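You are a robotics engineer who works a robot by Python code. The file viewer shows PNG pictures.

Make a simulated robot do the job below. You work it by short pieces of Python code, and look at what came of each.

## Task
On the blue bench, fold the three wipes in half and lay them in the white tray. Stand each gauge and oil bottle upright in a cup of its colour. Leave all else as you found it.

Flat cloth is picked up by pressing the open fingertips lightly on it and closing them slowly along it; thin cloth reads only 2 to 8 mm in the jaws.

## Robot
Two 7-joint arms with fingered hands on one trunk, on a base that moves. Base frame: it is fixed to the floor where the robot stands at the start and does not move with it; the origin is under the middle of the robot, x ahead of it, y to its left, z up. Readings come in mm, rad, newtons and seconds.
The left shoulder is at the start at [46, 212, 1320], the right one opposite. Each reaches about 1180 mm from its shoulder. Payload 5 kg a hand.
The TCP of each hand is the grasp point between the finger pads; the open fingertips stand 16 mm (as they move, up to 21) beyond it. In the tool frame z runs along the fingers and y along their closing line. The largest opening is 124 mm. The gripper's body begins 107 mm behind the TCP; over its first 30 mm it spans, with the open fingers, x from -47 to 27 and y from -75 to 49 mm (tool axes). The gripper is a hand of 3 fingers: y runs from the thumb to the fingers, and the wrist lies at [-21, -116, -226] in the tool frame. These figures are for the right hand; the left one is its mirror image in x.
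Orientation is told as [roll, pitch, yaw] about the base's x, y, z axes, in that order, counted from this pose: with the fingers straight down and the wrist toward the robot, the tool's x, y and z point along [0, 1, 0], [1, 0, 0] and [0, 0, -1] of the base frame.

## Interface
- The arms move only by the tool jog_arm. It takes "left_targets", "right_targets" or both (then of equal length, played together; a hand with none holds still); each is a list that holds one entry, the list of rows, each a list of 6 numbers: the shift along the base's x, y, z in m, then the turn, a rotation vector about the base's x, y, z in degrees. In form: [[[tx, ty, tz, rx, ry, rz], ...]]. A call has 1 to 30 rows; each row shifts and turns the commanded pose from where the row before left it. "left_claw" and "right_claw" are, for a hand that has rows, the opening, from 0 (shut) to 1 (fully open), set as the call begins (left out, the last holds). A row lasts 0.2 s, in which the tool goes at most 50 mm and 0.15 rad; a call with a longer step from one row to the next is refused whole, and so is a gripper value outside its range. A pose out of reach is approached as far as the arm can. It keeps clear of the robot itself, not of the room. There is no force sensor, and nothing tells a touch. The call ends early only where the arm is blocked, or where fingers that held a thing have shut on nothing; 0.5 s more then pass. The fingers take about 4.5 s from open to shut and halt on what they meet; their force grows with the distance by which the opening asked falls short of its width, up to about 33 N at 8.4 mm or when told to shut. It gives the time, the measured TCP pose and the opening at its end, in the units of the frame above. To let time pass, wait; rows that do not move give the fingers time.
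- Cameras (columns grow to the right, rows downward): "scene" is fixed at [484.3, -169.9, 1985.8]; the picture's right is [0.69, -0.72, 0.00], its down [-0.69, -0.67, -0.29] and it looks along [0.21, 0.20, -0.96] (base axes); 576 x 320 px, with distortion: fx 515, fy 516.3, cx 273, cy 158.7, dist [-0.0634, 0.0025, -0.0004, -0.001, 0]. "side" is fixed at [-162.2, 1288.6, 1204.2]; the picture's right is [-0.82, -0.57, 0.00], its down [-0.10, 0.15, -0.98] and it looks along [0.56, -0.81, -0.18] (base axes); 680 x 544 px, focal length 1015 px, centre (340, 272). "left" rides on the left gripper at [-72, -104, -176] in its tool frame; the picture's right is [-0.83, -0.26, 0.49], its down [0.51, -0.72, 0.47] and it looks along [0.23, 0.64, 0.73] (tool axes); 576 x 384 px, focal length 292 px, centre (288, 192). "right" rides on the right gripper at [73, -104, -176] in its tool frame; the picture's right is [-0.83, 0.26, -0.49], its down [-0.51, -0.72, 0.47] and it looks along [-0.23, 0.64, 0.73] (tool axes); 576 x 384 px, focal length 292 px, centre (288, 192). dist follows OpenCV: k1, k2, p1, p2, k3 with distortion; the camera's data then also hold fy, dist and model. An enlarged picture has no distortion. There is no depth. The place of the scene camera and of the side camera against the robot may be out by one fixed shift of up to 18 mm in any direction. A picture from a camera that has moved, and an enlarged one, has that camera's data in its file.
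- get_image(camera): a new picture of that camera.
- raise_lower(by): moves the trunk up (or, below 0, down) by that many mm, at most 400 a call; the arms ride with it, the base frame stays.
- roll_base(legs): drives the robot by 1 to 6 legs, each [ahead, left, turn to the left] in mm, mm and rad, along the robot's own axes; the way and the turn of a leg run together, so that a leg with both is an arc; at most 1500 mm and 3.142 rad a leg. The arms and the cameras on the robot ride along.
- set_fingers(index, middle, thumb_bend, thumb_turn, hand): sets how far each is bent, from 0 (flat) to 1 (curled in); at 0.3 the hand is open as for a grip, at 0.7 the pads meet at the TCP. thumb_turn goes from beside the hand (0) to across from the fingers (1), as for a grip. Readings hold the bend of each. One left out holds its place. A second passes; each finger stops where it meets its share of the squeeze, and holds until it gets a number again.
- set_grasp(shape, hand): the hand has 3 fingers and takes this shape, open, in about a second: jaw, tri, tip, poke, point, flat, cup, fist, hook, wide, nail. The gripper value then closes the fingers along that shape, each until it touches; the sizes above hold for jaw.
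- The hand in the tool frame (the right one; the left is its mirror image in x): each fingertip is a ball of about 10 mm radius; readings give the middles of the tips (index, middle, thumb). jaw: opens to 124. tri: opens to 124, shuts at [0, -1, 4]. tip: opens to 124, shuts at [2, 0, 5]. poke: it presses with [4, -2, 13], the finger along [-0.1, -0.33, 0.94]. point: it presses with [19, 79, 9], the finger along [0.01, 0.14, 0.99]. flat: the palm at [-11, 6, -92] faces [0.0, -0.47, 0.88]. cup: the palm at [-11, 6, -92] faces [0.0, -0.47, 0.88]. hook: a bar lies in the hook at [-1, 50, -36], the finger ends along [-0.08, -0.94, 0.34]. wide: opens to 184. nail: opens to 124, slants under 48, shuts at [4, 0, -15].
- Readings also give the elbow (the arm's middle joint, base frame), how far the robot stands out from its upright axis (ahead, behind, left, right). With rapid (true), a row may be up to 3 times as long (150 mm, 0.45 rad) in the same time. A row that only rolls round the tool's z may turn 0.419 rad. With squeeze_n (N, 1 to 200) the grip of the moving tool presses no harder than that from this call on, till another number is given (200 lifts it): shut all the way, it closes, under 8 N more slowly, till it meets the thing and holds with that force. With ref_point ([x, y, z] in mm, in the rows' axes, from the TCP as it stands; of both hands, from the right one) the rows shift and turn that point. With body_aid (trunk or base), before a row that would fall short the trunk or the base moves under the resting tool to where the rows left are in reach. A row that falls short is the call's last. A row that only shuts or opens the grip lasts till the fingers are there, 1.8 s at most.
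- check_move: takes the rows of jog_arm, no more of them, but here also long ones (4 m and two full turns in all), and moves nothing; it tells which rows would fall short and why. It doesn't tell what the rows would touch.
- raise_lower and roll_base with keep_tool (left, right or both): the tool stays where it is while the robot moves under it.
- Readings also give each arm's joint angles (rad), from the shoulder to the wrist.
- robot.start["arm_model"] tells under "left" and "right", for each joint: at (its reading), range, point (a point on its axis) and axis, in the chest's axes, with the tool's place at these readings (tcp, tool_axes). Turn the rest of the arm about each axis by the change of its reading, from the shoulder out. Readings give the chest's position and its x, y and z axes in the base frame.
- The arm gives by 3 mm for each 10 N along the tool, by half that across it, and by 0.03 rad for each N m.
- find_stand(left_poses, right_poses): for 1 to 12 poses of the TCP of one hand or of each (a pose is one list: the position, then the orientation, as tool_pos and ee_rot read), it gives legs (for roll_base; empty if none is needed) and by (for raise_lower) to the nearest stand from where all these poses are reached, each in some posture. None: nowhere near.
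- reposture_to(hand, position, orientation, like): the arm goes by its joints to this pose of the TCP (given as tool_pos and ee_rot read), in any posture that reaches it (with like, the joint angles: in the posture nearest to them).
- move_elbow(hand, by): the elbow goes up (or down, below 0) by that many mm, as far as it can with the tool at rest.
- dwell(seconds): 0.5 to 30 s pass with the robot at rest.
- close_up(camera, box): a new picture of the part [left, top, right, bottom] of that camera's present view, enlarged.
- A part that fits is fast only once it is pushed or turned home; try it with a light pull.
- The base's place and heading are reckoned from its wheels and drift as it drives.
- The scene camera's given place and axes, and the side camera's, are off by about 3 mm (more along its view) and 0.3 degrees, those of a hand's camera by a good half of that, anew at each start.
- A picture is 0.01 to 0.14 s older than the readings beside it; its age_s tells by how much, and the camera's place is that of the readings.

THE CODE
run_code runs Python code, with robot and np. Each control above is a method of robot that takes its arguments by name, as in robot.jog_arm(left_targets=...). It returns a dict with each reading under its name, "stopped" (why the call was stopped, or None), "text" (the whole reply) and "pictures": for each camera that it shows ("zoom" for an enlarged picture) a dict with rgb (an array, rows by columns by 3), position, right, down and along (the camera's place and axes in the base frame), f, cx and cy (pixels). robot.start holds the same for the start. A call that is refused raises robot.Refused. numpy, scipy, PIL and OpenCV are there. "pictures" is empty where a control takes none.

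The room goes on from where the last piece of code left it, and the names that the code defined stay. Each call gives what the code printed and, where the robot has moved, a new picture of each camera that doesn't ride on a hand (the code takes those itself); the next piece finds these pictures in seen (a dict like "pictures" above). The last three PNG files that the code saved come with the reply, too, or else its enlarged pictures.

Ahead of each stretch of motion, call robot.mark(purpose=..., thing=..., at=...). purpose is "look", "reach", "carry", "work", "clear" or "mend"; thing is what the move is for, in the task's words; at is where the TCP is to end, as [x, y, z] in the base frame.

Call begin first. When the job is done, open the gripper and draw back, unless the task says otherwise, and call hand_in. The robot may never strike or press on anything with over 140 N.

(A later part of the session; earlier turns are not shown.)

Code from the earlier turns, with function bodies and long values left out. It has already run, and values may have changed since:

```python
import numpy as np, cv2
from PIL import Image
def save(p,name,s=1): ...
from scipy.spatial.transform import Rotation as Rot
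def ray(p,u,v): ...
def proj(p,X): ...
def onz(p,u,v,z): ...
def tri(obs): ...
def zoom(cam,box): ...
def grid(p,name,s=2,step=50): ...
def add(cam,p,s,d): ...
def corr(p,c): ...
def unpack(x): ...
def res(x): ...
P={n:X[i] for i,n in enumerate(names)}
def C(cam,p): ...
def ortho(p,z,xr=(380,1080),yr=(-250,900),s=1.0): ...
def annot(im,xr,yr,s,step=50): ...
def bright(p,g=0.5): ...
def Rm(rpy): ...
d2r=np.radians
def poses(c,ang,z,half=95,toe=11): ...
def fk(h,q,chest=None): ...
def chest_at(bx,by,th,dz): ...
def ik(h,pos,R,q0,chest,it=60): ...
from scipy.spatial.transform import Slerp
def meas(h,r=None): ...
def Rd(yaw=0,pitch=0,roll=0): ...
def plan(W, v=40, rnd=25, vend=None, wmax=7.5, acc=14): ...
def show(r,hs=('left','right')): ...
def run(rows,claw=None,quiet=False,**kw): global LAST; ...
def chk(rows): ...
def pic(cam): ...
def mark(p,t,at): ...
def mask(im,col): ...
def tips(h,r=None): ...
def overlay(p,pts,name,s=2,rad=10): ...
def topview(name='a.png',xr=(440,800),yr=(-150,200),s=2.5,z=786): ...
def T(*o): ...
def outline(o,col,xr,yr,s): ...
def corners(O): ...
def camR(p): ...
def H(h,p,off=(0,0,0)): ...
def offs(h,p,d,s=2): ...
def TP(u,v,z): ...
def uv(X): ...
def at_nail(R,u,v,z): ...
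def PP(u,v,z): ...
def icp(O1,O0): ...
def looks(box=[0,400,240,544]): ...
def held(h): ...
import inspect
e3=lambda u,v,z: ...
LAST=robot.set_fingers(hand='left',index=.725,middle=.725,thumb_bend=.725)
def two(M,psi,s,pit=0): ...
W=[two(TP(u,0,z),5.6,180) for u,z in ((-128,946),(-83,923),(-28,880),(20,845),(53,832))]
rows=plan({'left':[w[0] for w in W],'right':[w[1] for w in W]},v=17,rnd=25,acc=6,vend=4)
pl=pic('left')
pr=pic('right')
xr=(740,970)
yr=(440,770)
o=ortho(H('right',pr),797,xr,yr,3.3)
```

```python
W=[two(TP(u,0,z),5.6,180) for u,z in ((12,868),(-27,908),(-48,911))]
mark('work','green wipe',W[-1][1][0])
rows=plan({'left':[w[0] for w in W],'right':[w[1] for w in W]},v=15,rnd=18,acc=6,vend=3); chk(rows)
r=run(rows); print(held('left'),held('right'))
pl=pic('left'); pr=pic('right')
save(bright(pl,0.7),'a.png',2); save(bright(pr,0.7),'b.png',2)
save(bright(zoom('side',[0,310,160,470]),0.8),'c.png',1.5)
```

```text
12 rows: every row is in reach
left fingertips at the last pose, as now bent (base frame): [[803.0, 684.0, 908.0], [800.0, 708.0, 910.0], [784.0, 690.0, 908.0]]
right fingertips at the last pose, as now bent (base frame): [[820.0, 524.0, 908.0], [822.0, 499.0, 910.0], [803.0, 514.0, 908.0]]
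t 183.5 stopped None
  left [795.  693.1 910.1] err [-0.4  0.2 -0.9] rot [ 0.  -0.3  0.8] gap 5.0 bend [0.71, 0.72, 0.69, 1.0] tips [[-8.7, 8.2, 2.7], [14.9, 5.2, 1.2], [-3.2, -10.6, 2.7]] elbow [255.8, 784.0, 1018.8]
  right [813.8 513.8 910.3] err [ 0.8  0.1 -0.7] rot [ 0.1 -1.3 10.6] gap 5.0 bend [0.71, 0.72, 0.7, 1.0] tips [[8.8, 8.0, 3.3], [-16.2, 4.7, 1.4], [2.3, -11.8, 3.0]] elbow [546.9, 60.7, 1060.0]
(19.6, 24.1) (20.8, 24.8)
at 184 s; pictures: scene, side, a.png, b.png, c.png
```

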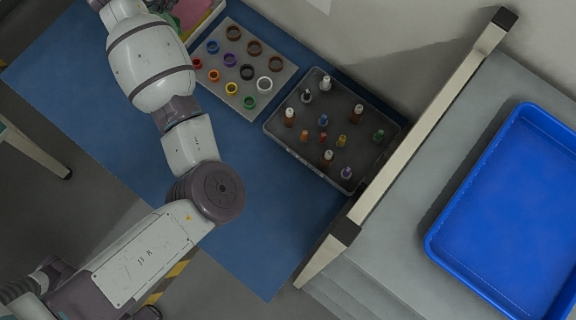

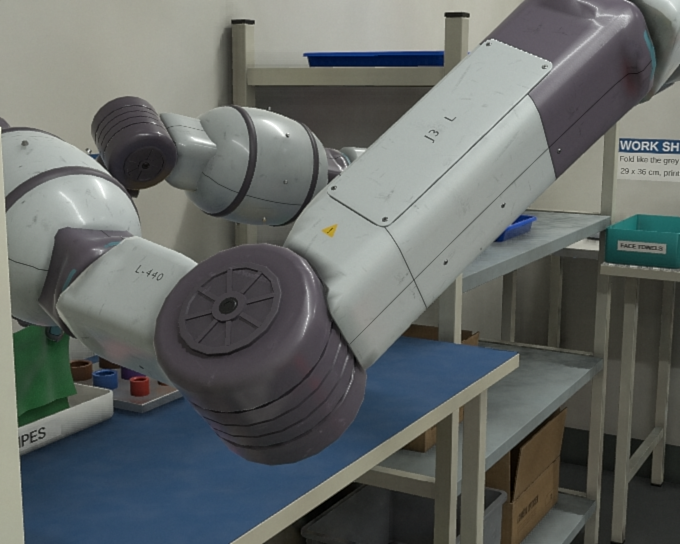

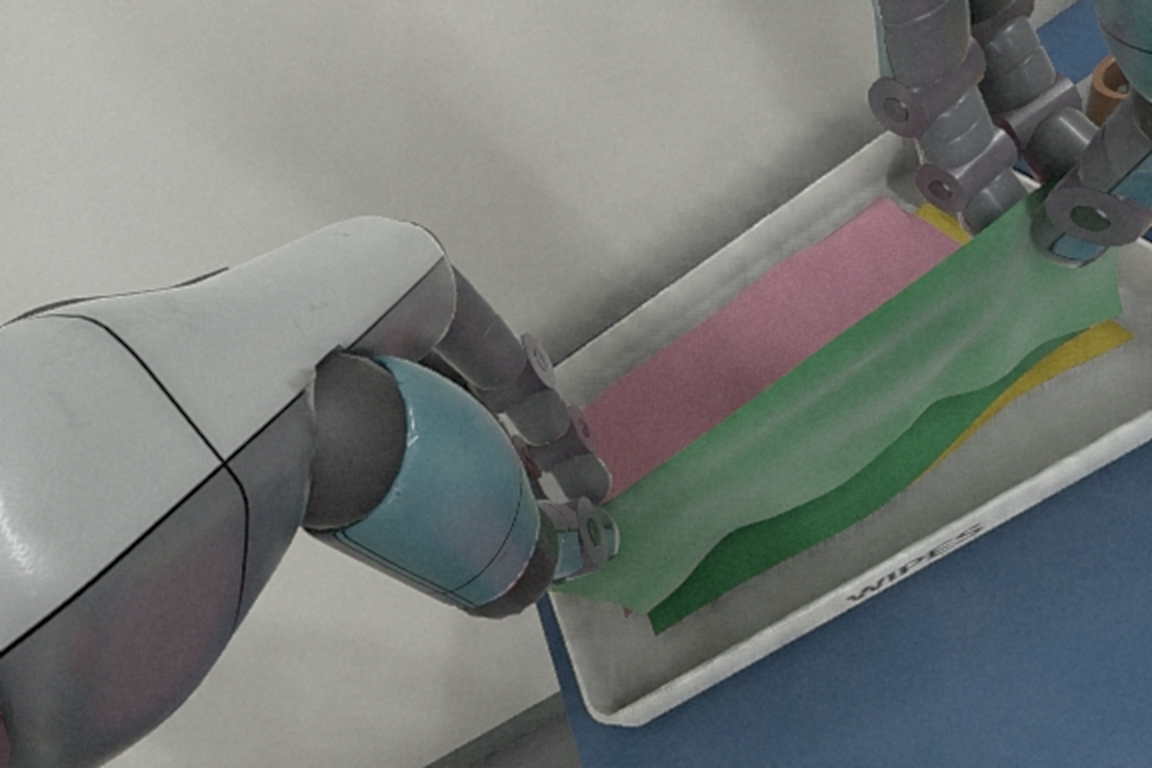

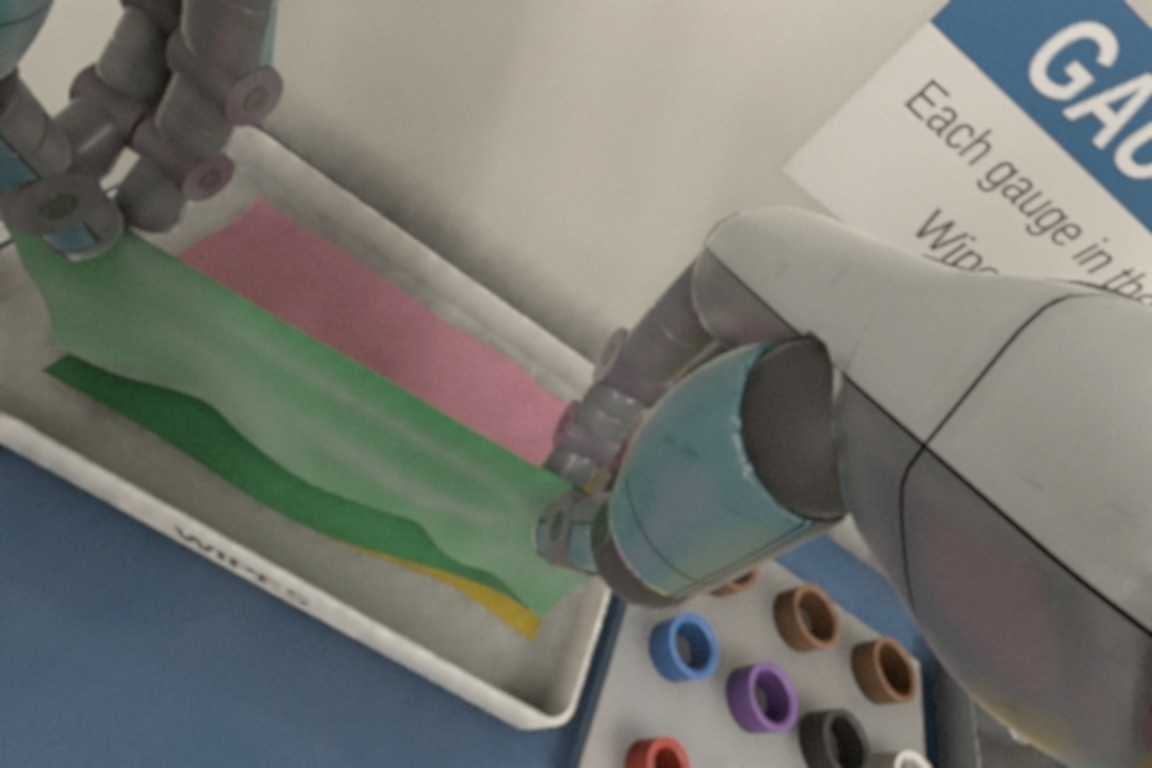

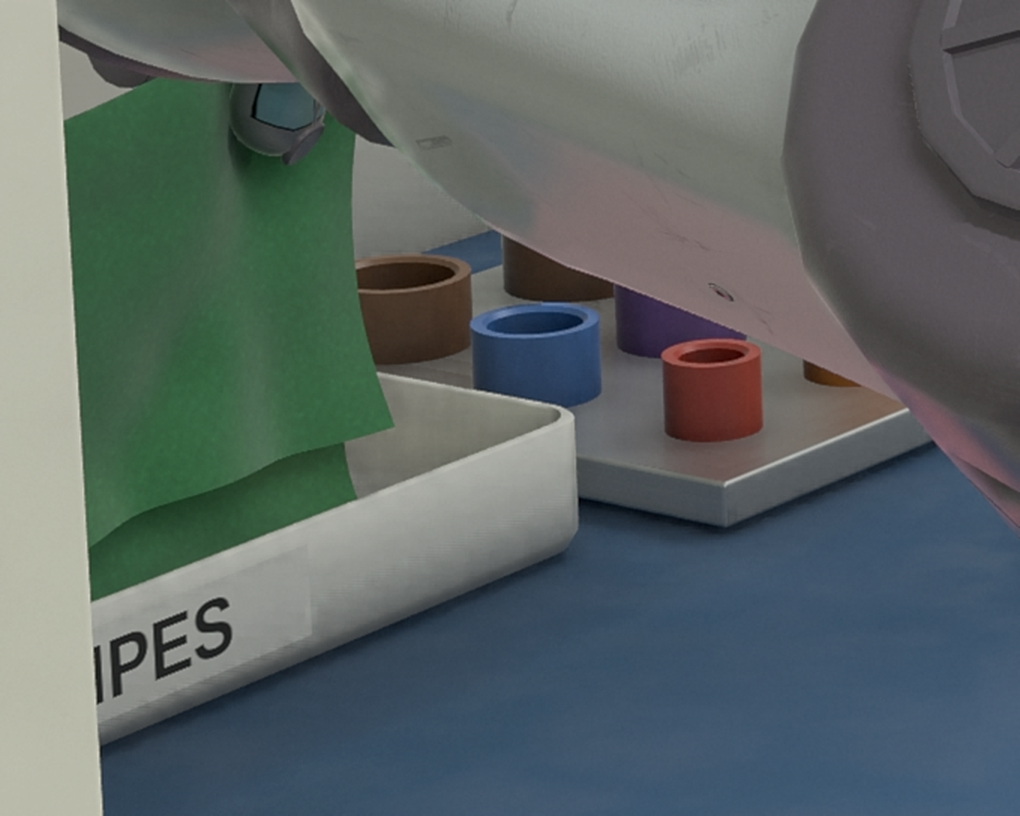

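```python
hl=H('left',pl); hr=H('right',pr); zsd=zoom('side',[0,310,160,470]); csd=C('side',zsd)
def tri2(obs):
    A=np.zeros((3,3)); b=np.zeros(3)
    for p,u,v in obs:
        X1=onz(p,u,v,800.); d=X1-p['position']; d/=np.linalg.norm(d); M=np.eye(3)-np.outer(d,d); A+=M; b+=M@p['position']
    return np.linalg.solve(A,b)
for n,o in dict(topR=[(hl,1121/2,317/2),(hr,543/2,616/2)],topR3=[(hl,1121/2,317/2),(hr,543/2,616/2),(csd,394/1.5,427/1.5)],topL=[(hl,648/2,613/2),(hr,58/2,345/2)],lowL=[(hl,657/2,635/2),(hr,45/2,371/2)],topM=[(hl,935/2,400/2),(hr,415/2,520/2)],topM2=[(hl,725/2,535/2),(hr,205/2,400/2)]).items():
    X=tri2(o); print(n,X.round(1),uv(X).round(1))
for q in [(760,570),(880,507),(960,435),(1040,355),(1085,328)]:
    X=onz(hl,q[0]/2,q[1]/2,795); print('lower edge',X.round(1),uv(X).round(1))
for q in [(780,510),(860,470),(1020,365),(1060,335)]:
    X=onz(hl,q[0]/2,q[1]/2,812); print('top edge z812',X.round(1),uv(X).round(1))
```

```text
topR [812.9 476.4 814.7] [ -51.8 -127.1]
topR3 [810.6 477.2 818.6] [ -54.  -126.1]
topL [779.1 709.  823.5] [-62.7 107.6]
lowL [777.3 718.2 793.7] [-63.6 117. ]
topM [810.1 554.7 824.2] [-46.9 -48.9]
topM2 [806.6 665.6 798.3] [-39.6  61.7]
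lower edge [784.  657.7 795. ] [-62.9  56.1]
lower edge [787.4 595.6 795. ] [-65.5  -6. ]
lower edge [801.7 549.2 795. ] [-55.8 -53.6]
lower edge [819.1 501.  795. ] [ -43.1 -103.3]
lower edge [821.2 479.9 795. ] [ -43.1 -124.5]
top edge z812 [799.5 635.  812. ] [-49.6  32. ]
top edge z812 [800.3 595.3 812. ] [-52.7  -7.6]
top edge z812 [811.6 516.4 812. ] [-49.2 -87.2]
top edge z812 [815.8 496.6 812. ] [ -46.9 -107.3]
at 184 s; pictures: 422_zoom.png
```

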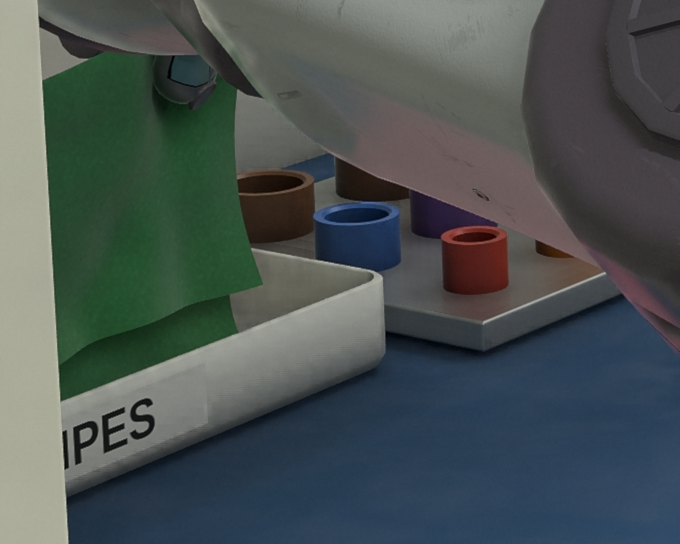

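```python
W=[two(TP(u,0,z),5.6,180) for u,z in ((-46,891),(-13,865),(25,832))]
mark('work','green wipe',W[-1][1][0])
rows=plan({'left':[w[0] for w in W],'right':[w[1] for w in W]},v=12,rnd=12,acc=5,vend=3); chk(rows)
r=run(rows); print(held('left'),held('right'))
pl=pic('left'); pr=pic('right')
save(bright(pl,0.7),'a.png',2); save(bright(pr,0.7),'b.png',2)
save(bright(zoom('scene',[120,0,240,60]),0.7),'c.png',1.8)
```

```text
12 rows: every row is in reach
left fingertips at the last pose, as now bent (base frame): [[876.0, 692.0, 829.0], [872.0, 715.0, 831.0], [857.0, 697.0, 828.0]]
right fingertips at the last pose, as now bent (base frame): [[893.0, 532.0, 829.0], [894.0, 507.0, 831.0], [875.0, 521.0, 828.0]]
t 187.0 stopped None
  left [868.  700.4 831.7] err [-0.1  0.4 -0.3] rot [-0.1 -0.3  0.8] gap 5.0 bend [0.71, 0.72, 0.69, 1.0] tips [[-8.7, 8.2, 2.7], [14.9, 5.2, 1.2], [-3.2, -10.6, 2.7]] elbow [311.0, 738.0, 1007.8]
  right [887.  521.5 832.1] err [1.3 0.6 0.1] rot [ 0.  -1.2 10.7] gap 5.0 bend [0.71, 0.72, 0.7, 1.0] tips [[8.8, 8.0, 3.3], [-16.2, 4.7, 1.4], [2.3, -11.8, 3.0]] elbow [541.9, 99.9, 1059.9]
(19.6, 24.1) (20.8, 24.8)
at 187 s; pictures: scene, side, a.png, b.png, c.png
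```

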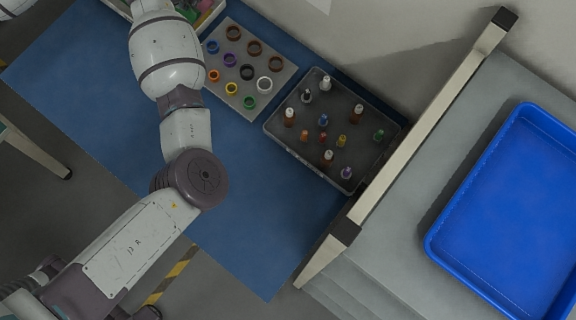

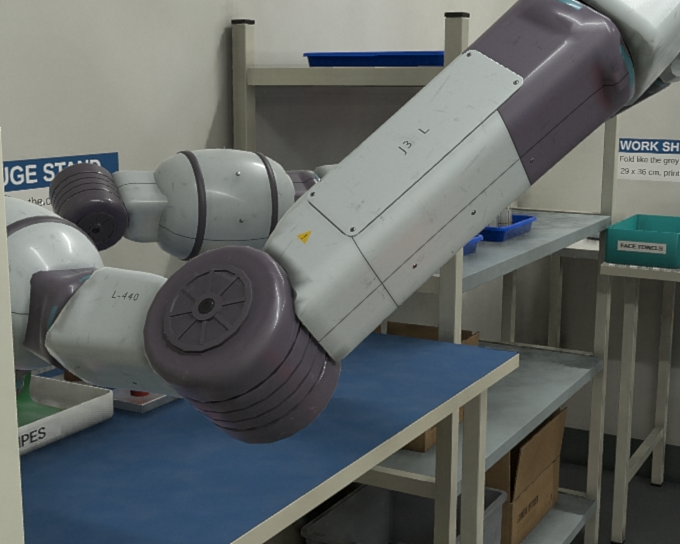

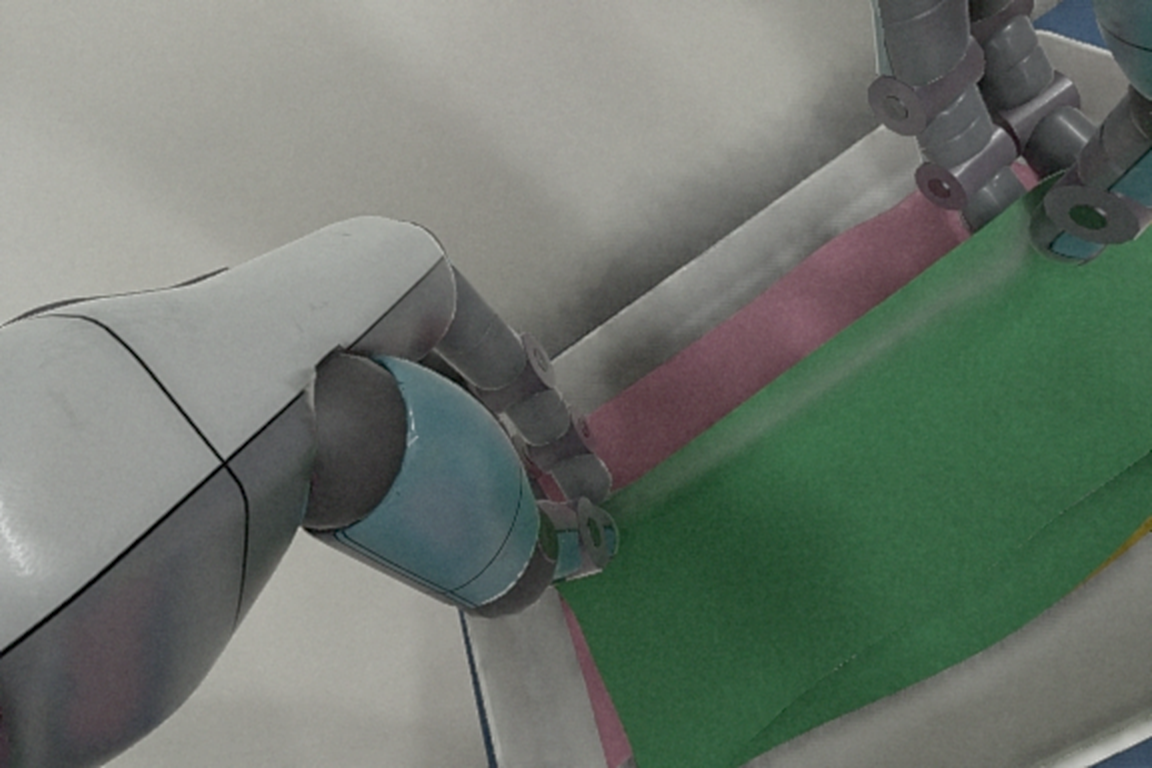

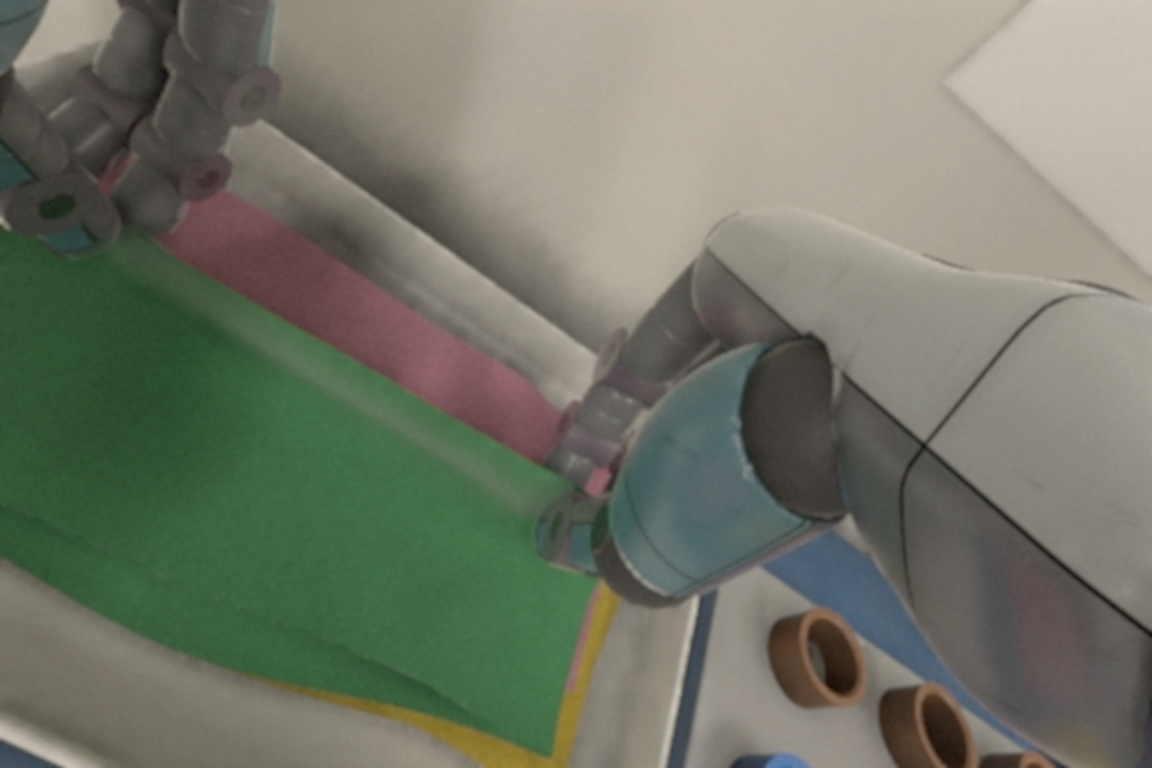

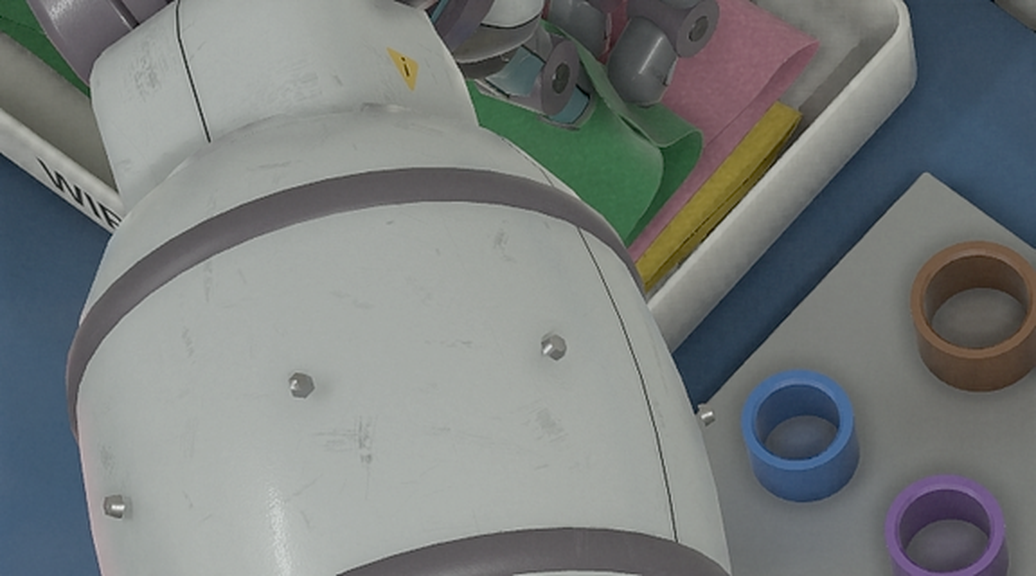

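```python
W=two(TP(-20,0,925),5.6,190)
mark('clear','green wipe',W[1][0])
d=[(0,0),(0,0),(4,0),(6,1),(7,3),(5,7)]
rw=np.array([np.r_[e3(a,0,b)/1000,0,0,0] for a,b in d])
r=run({'left':rw,'right':rw},claw=0.25,quiet=True)
W0=two(TP(48,0,885),5.6,184)
rows=plan({'left':[W0[0],W[0]],'right':[W0[1],W[1]]},v=30,rnd=30,acc=12)
r=run(rows)
pl=pic('left'); pr=pic('right')
xr=(740,970); yr=(440,770)
o=ortho(H('left',pl),798,xr,yr,3.3); save(annot(bright(o,0.6),xr,yr,3.3,25),'a.png')
o=ortho(H('right',pr),798,xr,yr,3.3); save(annot(bright(o,0.6),xr,yr,3.3,25),'b.png')
save(bright(zoom('scene',[120,0,240,60]),0.7),'c.png',1.8)
```

```text
t 191.1 stopped None
  left [822.6 701.3 925. ] err [-0.2  0.7  0. ] rot [ 0.  -0.5  0.8] gap 32.2 bend [0.6, 0.6, 0.59, 1.0] tips [[-8.2, 24.7, 4.4], [15.9, 26.2, 5.0], [0.9, -27.0, 3.0]] elbow [283.0, 774.9, 1026.0]
  right [842.1 512.1 925.2] err [0.7 0.6 0.2] rot [ 0.1 -1.4 10.6] gap 32.0 bend [0.61, 0.6, 0.6, 1.0] tips [[9.3, 25.5, 4.4], [-16.2, 25.0, 5.8], [0.4, -27.6, 2.6]] elbow [556.2, 66.0, 1075.0]
at 191 s; pictures: scene, side, a.png, b.png, c.png
```

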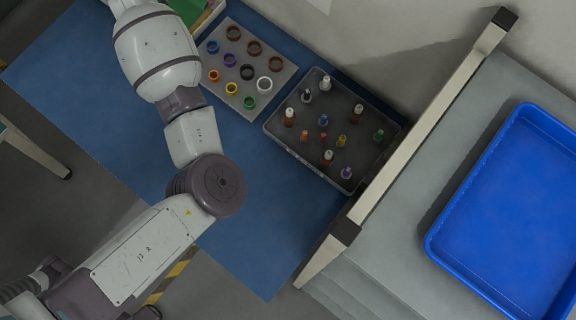

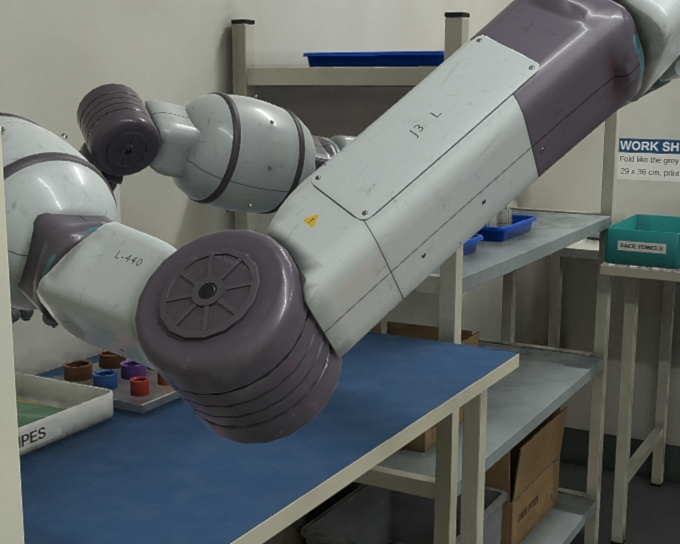

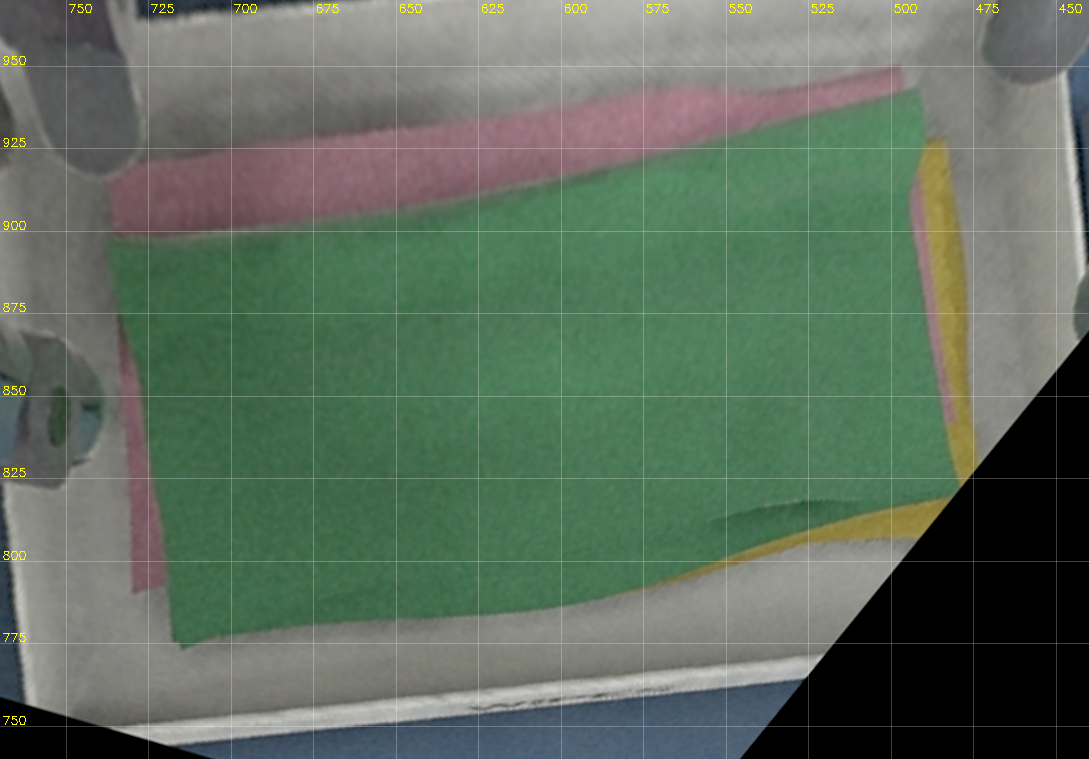

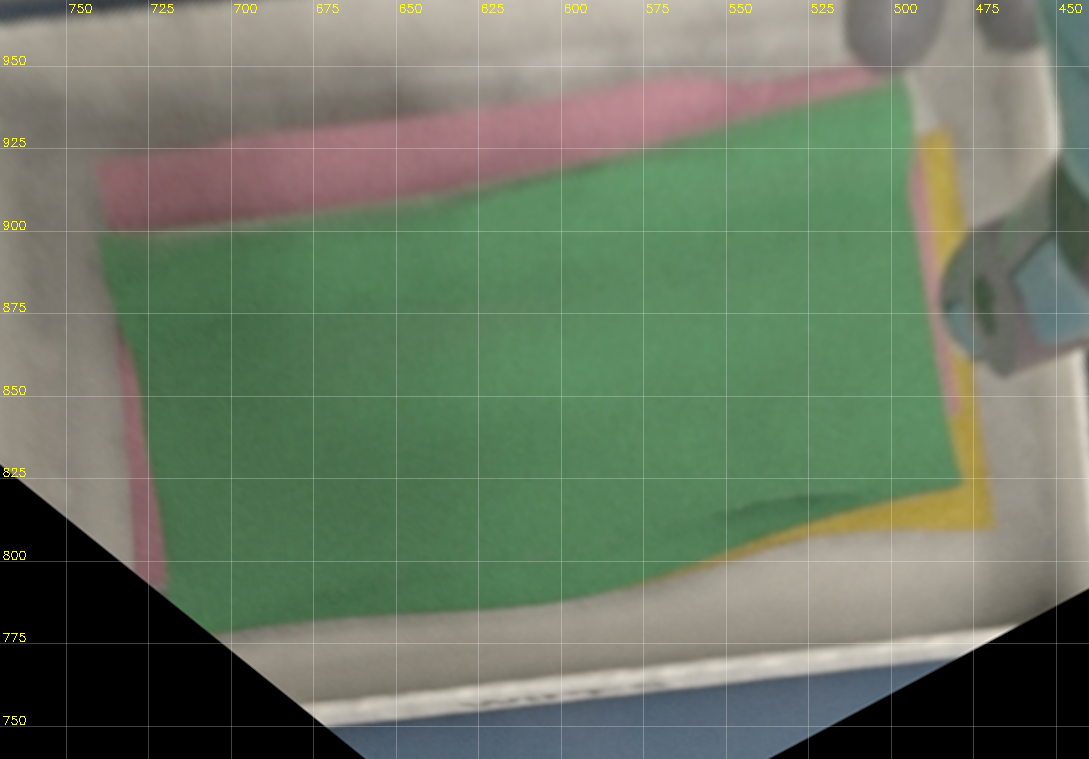

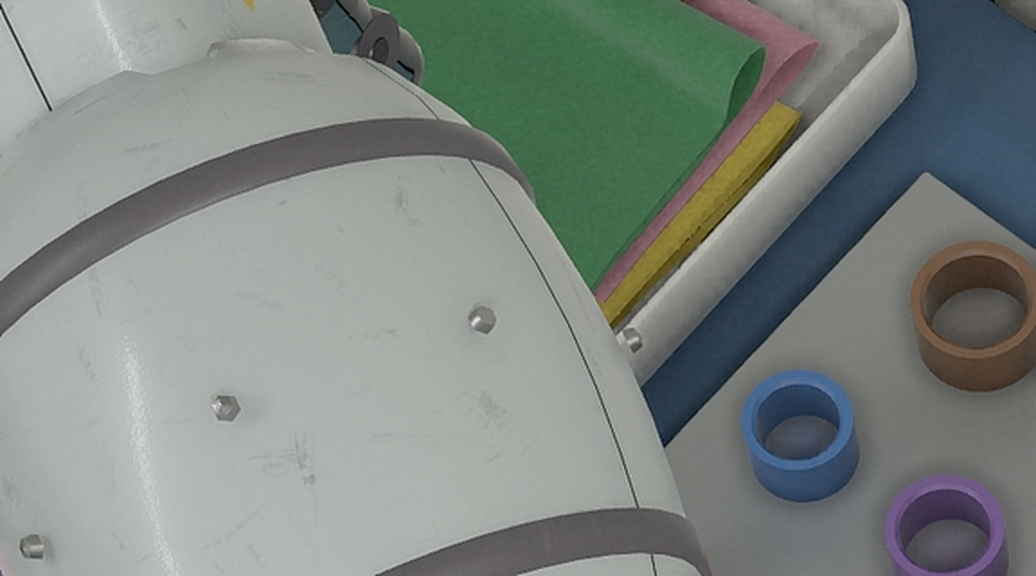

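```python
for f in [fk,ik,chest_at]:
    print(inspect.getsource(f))
print({k:v for k,v in LAST.items() if k not in('pictures','text')})
c=robot.check_move(right_targets=[[[0,-0.04,0,0,0,0]]]); print(c.keys())
zl1=zoom('left',[400,0,576,170]); zr1=zoom('right',[230,120,400,340])
save(bright(zl1,0.8),'a.png',1.8); save(bright(zr1,0.8),'b.png',1.8)
print(sorted(P.keys()))
```

```text
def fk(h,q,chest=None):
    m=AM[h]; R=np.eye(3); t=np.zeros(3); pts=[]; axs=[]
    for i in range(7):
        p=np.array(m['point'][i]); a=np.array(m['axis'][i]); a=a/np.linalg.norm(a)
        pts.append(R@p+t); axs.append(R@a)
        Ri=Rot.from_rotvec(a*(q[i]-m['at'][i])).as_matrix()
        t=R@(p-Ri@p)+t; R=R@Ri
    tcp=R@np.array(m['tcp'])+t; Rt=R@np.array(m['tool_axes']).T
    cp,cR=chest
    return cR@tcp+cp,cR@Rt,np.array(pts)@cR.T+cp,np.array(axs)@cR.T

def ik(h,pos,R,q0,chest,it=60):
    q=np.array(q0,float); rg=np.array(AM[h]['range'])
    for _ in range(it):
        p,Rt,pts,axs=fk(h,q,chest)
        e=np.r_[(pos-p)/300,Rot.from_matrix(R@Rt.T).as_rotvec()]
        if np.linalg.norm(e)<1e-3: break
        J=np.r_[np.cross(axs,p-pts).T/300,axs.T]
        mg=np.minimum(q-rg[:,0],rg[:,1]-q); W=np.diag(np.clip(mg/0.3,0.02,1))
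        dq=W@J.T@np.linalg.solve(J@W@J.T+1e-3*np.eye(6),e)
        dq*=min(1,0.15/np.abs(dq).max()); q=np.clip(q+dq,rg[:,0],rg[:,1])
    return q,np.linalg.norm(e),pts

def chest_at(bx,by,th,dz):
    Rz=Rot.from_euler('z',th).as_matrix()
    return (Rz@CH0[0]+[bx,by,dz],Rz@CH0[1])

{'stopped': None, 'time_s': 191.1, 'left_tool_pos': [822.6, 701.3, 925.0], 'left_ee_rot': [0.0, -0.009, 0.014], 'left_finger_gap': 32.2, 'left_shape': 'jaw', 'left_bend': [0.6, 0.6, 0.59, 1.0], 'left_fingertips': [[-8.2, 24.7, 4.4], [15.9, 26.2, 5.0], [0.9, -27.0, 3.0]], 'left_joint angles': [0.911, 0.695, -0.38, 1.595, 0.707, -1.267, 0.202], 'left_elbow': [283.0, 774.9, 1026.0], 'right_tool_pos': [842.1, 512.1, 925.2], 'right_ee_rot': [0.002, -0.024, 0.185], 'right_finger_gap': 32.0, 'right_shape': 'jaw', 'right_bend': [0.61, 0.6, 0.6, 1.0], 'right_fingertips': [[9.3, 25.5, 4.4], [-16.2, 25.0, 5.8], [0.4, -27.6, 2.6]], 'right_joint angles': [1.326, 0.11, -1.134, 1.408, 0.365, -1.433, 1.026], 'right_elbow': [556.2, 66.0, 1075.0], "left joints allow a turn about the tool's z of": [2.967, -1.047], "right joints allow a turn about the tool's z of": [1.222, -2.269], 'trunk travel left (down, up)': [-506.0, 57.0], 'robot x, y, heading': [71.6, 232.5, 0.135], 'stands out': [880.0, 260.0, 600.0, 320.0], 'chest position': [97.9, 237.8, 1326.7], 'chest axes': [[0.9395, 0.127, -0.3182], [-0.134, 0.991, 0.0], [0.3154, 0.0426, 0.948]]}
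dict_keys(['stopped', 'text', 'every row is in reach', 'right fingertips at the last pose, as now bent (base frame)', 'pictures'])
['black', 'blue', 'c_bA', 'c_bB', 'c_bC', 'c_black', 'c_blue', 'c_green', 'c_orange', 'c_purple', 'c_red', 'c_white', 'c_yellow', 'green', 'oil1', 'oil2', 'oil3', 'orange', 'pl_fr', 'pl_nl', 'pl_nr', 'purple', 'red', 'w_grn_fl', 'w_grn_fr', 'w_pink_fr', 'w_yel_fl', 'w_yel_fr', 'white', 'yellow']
at 191 s; pictures: scene, side, a.png, b.png
```

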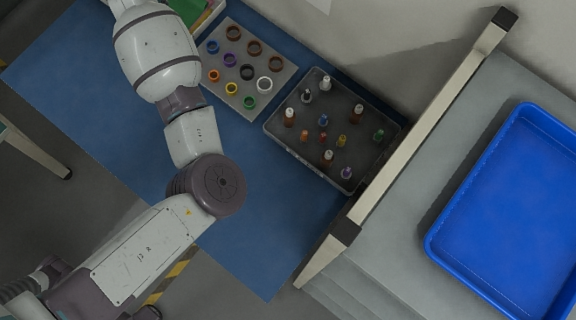

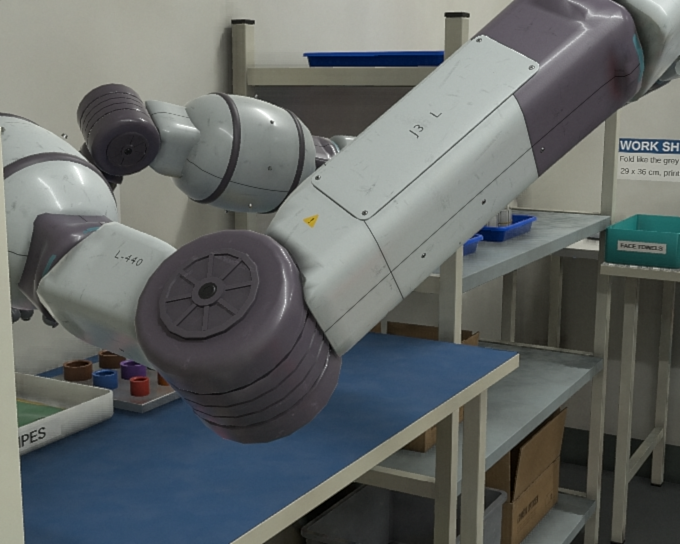

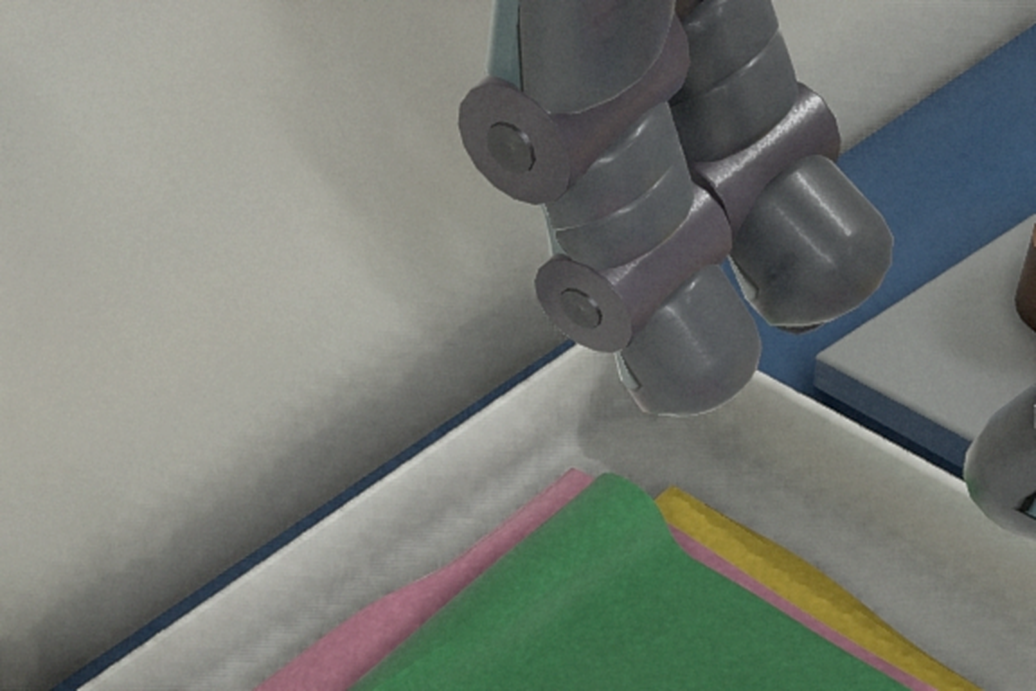

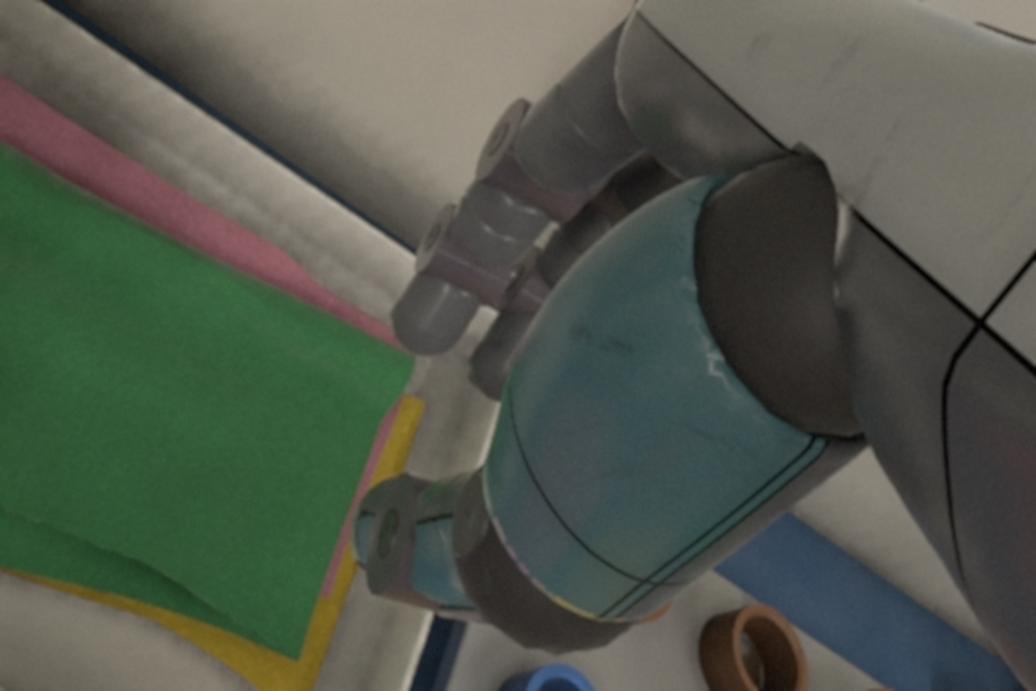

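```python
pR_,RR_=meas('right'); pL_,RL_=meas('left')
a=H('left',zl1); b=H('right',zr1)
for n,(ua,ub) in dict(dip=((581,306),(433,236)),pip=((512,148),(500,139))).items():
    X,e=tri([(a,ua[0]/1.8,ua[1]/1.8),(b,ub[0]/1.8,ub[1]/1.8)]); print(n,(RR_.T@(X-pR_)).round(1),e)
# left thumb from right cam and left cam
zr2=zoom('right',[0,0,170,170]); zl2=zoom('left',[200,140,360,330])
save(bright(zr2,0.8),'a.png',1.8); save(bright(zl2,0.8),'b.png',1.8)
chest=(np.array(LAST['chest position']),np.array(LAST['chest axes']).T)
q=np.array(LAST['right_joint angles'])
p,Rt,pts,axs=fk('right',q,chest); print(p,pts.round(0))
def simpath(h,q,poses,chest,Wd=None):
    q=np.array(q,float); out=[]; Wd=np.ones(7) if Wd is None else Wd; W=np.diag(Wd)
    for pos,R in poses:
        p0,R0,_,_=fk(h,q,chest); n=int(np.linalg.norm(pos-p0)/15+np.degrees(Rot.from_matrix(R@R0.T).magnitude())/4)+2
        sl=Slerp([0,1],Rot.from_matrix([R0,R]))
        for t in np.r_[np.linspace(0,1,n+1)[1:],1,1]:
            p,Rt,pts,axs=fk(h,q,chest)
            e=np.r_[(p0+(pos-p0)*t-p)/1000,Rot.from_matrix(sl(t).as_matrix()@Rt.T).as_rotvec()]
            J=np.r_[np.cross(axs,p-pts).T/1000,axs.T]
            q=q+W@J.T@np.linalg.solve(J@W@J.T+1e-7*np.eye(6),e)
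        out.append((q.copy(),fk(h,q,chest)[2]))
    return out
for qq,pts in simpath('right',q,[(np.array([775,480,930.]),Rd(12)),(np.array([670,340,930.]),Rd(12)),(np.array([570,120,915.]),Rd(13)),(np.array([540,-35,890.]),Rd(14)),(np.array([598,-24,799.]),Rd(0,-1))],chest): print(qq.round(2),pts[3].round(0))
```

```text
dip [ 21.1  33.5 -13.7] [1.0, 1.0]
pip [ 23.5  42.9 -42.7] [1.2, 1.2]
[842.32 511.59 925.62] [[ 134.  113. 1320.]
 [ 145.   31. 1320.]
 [ 266.   31. 1243.]
 [ 556.   66. 1075.]
 [ 630.  191. 1084.]
 [ 727.  468. 1148.]
 [ 761.  474. 1105.]]
[ 1.27  0.2  -1.14  1.64  0.38 -1.55  1.07] [ 544.   21. 1055.]
[ 1.13  0.5  -1.12  2.1   0.38 -1.66  1.14] [ 495. -125. 1031.]
[ 0.89  1.09 -1.02  2.48  0.42 -1.4   1.18] [ 348. -355. 1119.]
[ 0.71  1.56 -1.03  2.47  0.37 -0.88  1.26] [ 239. -439. 1295.]
[ 0.68  1.3  -1.05  2.27  0.21 -1.06  1.42] [ 277. -408. 1178.]
at 191 s; pictures: a.png, b.png
```

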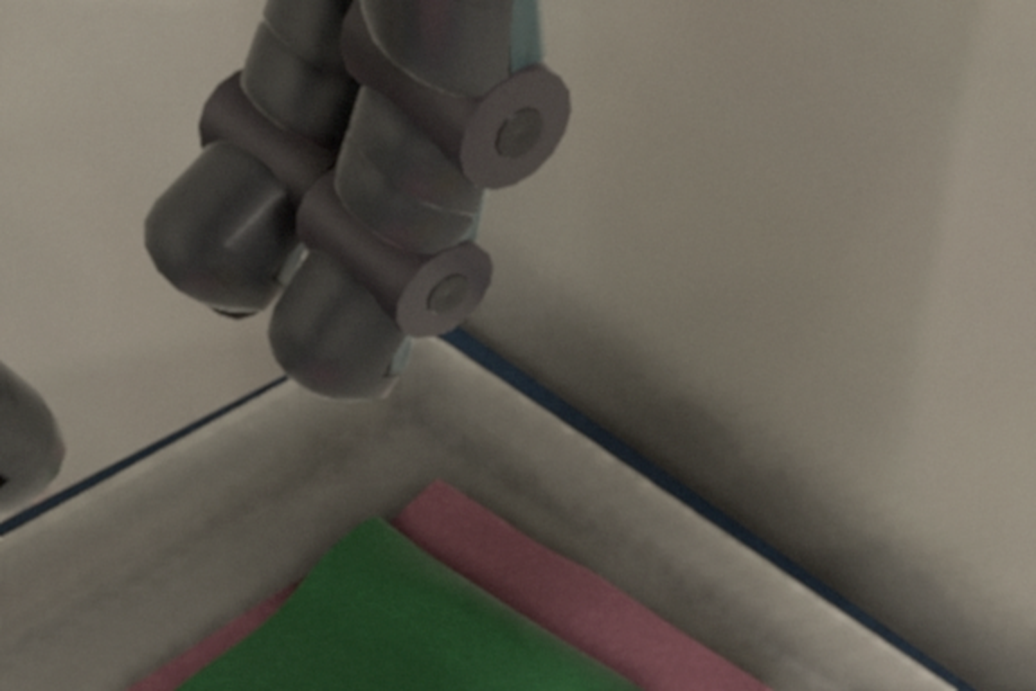

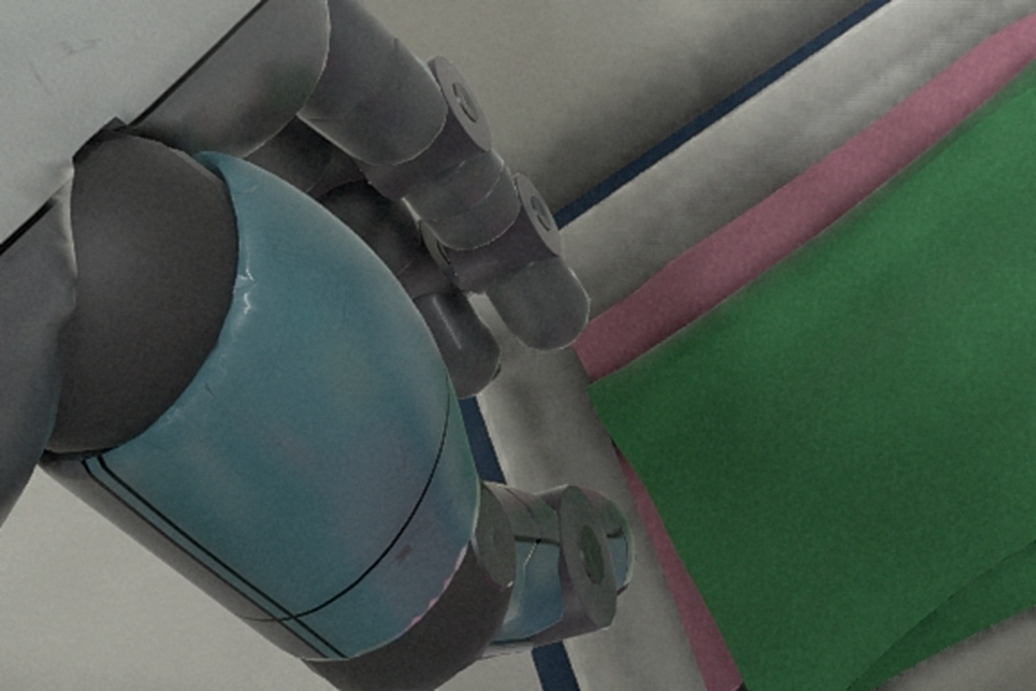

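```python
# shelf as boxes in its own frame
ang=np.arctan2(37,408); es=np.array([np.cos(ang),np.sin(ang)]); en=np.array([-np.sin(ang),np.cos(ang)]); O=np.array([629,-164.])
BOX=[((-18,18),(-18,18),(0,1320)),((392,428),(-18,18),(0,1320)),((-18,428),(-900,18),(868,906)),((-18,428),(-900,18),(1168,1206))]
def dshelf(X):
    X=np.atleast_2d(X); L=np.c_[(X[:,:2]-O)@es,(X[:,:2]-O)@en,X[:,2]]
    return np.min([np.linalg.norm(np.maximum(0,np.maximum(np.array(b)[:,0]-L,L-np.array(b)[:,1])),axis=1) for b in BOX],axis=0)
def armspheres(pts):
    S=[]
    for t in np.linspace(0,1,6): S.append((*(pts[2]+(pts[3]-pts[2])*t),70))
    S.append((*pts[3],95))
    for t,r in ((.2,62),(.35,58),(.5,65),(.6,80),(.7,82),(.8,70),(.9,55),(1,55)): S.append((*(pts[3]+(pts[5]-pts[3])*t),r))
    S.append((*pts[6],52))
    return np.array(S)
def armclear(pts):
    S=armspheres(pts); return float((dshelf(S[:,:3])-S[:,3]).min())
sd=pic('side'); csd=C('side',sd)
im=cv2.resize(sd['rgb'],None,fx=1.6,fy=1.6)
for b in BOX:
    cor=np.array([[*(O+es*a+en*c),z] for a in b[0] for c in (max(b[1][0],-300),b[1][1]) for z in (max(b[2][0],500),b[2][1])]); u=proj(csd,cor)*1.6
    for i in range(8):
        for j in range(i):
            if bin(i^j).count('1')==1: cv2.line(im,tuple(int(x) for x in u[i]),tuple(int(x) for x in u[j]),(255,0,0),1)
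for s in armspheres(pts if False else fk('right',q,chest)[2]):
    u=proj(csd,s[:3])*1.6; cv2.circle(im,(int(u[0]),int(u[1])),int(s[3]*1015*1.6/((s[:3]-csd['position'])@csd['along'])),(0,255,0),1)
Image.fromarray(im).save('a.png')
sc=pic('scene'); csc=C('scene',sc); im=cv2.resize(sc['rgb'],None,fx=2,fy=2)
for s in armspheres(fk('right',q,chest)[2]):
    u=proj(csc,s[:3])*2; cv2.circle(im,(int(u[0]),int(u[1])),int(s[3]*515*2/((s[:3]-csc['position'])@csc['along'])),(0,255,0),1)
for b in BOX:
    cor=np.array([[*(O+es*a+en*c),z] for a in b[0] for c in (max(b[1][0],-200),b[1][1]) for z in (max(b[2][0],700),b[2][1])]); u=proj(csc,cor)*2
    for i in range(8):
        for j in range(i):
            if bin(i^j).count('1')==1: cv2.line(im,tuple(int(x) for x in u[i]),tuple(int(x) for x in u[j]),(255,0,0),1)
Image.fromarray(im).save('b.png')
names=['oil1','black','white','blue','orange','red','yellow','oil3','oil2','purple','green']
for n in names:
    (qq,pp),=simpath('right',q,[(np.r_[P[n][:2],850],Rd(0))],chest); print(n,qq.round(2),pp[3].round(0),round(armclear(pp)))
```

```text
oil1 [ 1.07  0.78 -0.98  1.79  0.48 -1.26  1.02] [ 445. -247. 1068.] 11
black [ 1.15  0.68 -0.98  1.58  0.51 -1.21  0.92] [ 479. -206. 1071.] -5
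white [ 1.21  0.63 -0.98  1.4   0.56 -1.14  0.83] [ 503. -180. 1079.] -19
blue [ 1.1   0.82 -0.95  1.65  0.57 -1.15  0.9 ] [ 445. -262. 1086.] -33
orange [ 1.03  0.89 -0.96  1.83  0.53 -1.2   1.  ] [ 416. -290. 1087.] -24
red [ 1.04  0.91 -0.94  1.75  0.58 -1.14  0.93] [ 415. -297. 1097.] -50
yellow [ 1.06  0.93 -0.93  1.67  0.64 -1.08  0.85] [ 415. -303. 1105.] -76
oil3 [ 0.99  1.02 -0.93  1.82  0.6  -1.09  0.94] [ 383. -333. 1117.] -62
oil2 [ 1.16  0.78 -0.94  1.43  0.66 -1.05  0.73] [ 467. -246. 1096.] -48
purple [ 0.97  1.09 -0.91  1.78  0.67 -1.    0.87] [ 365. -354. 1137.] -82
green [ 1.14  0.88 -0.92  1.41  0.75 -0.98  0.64] [ 443. -282. 1111.] -60
at 191 s; pictures: a.png, b.png
```

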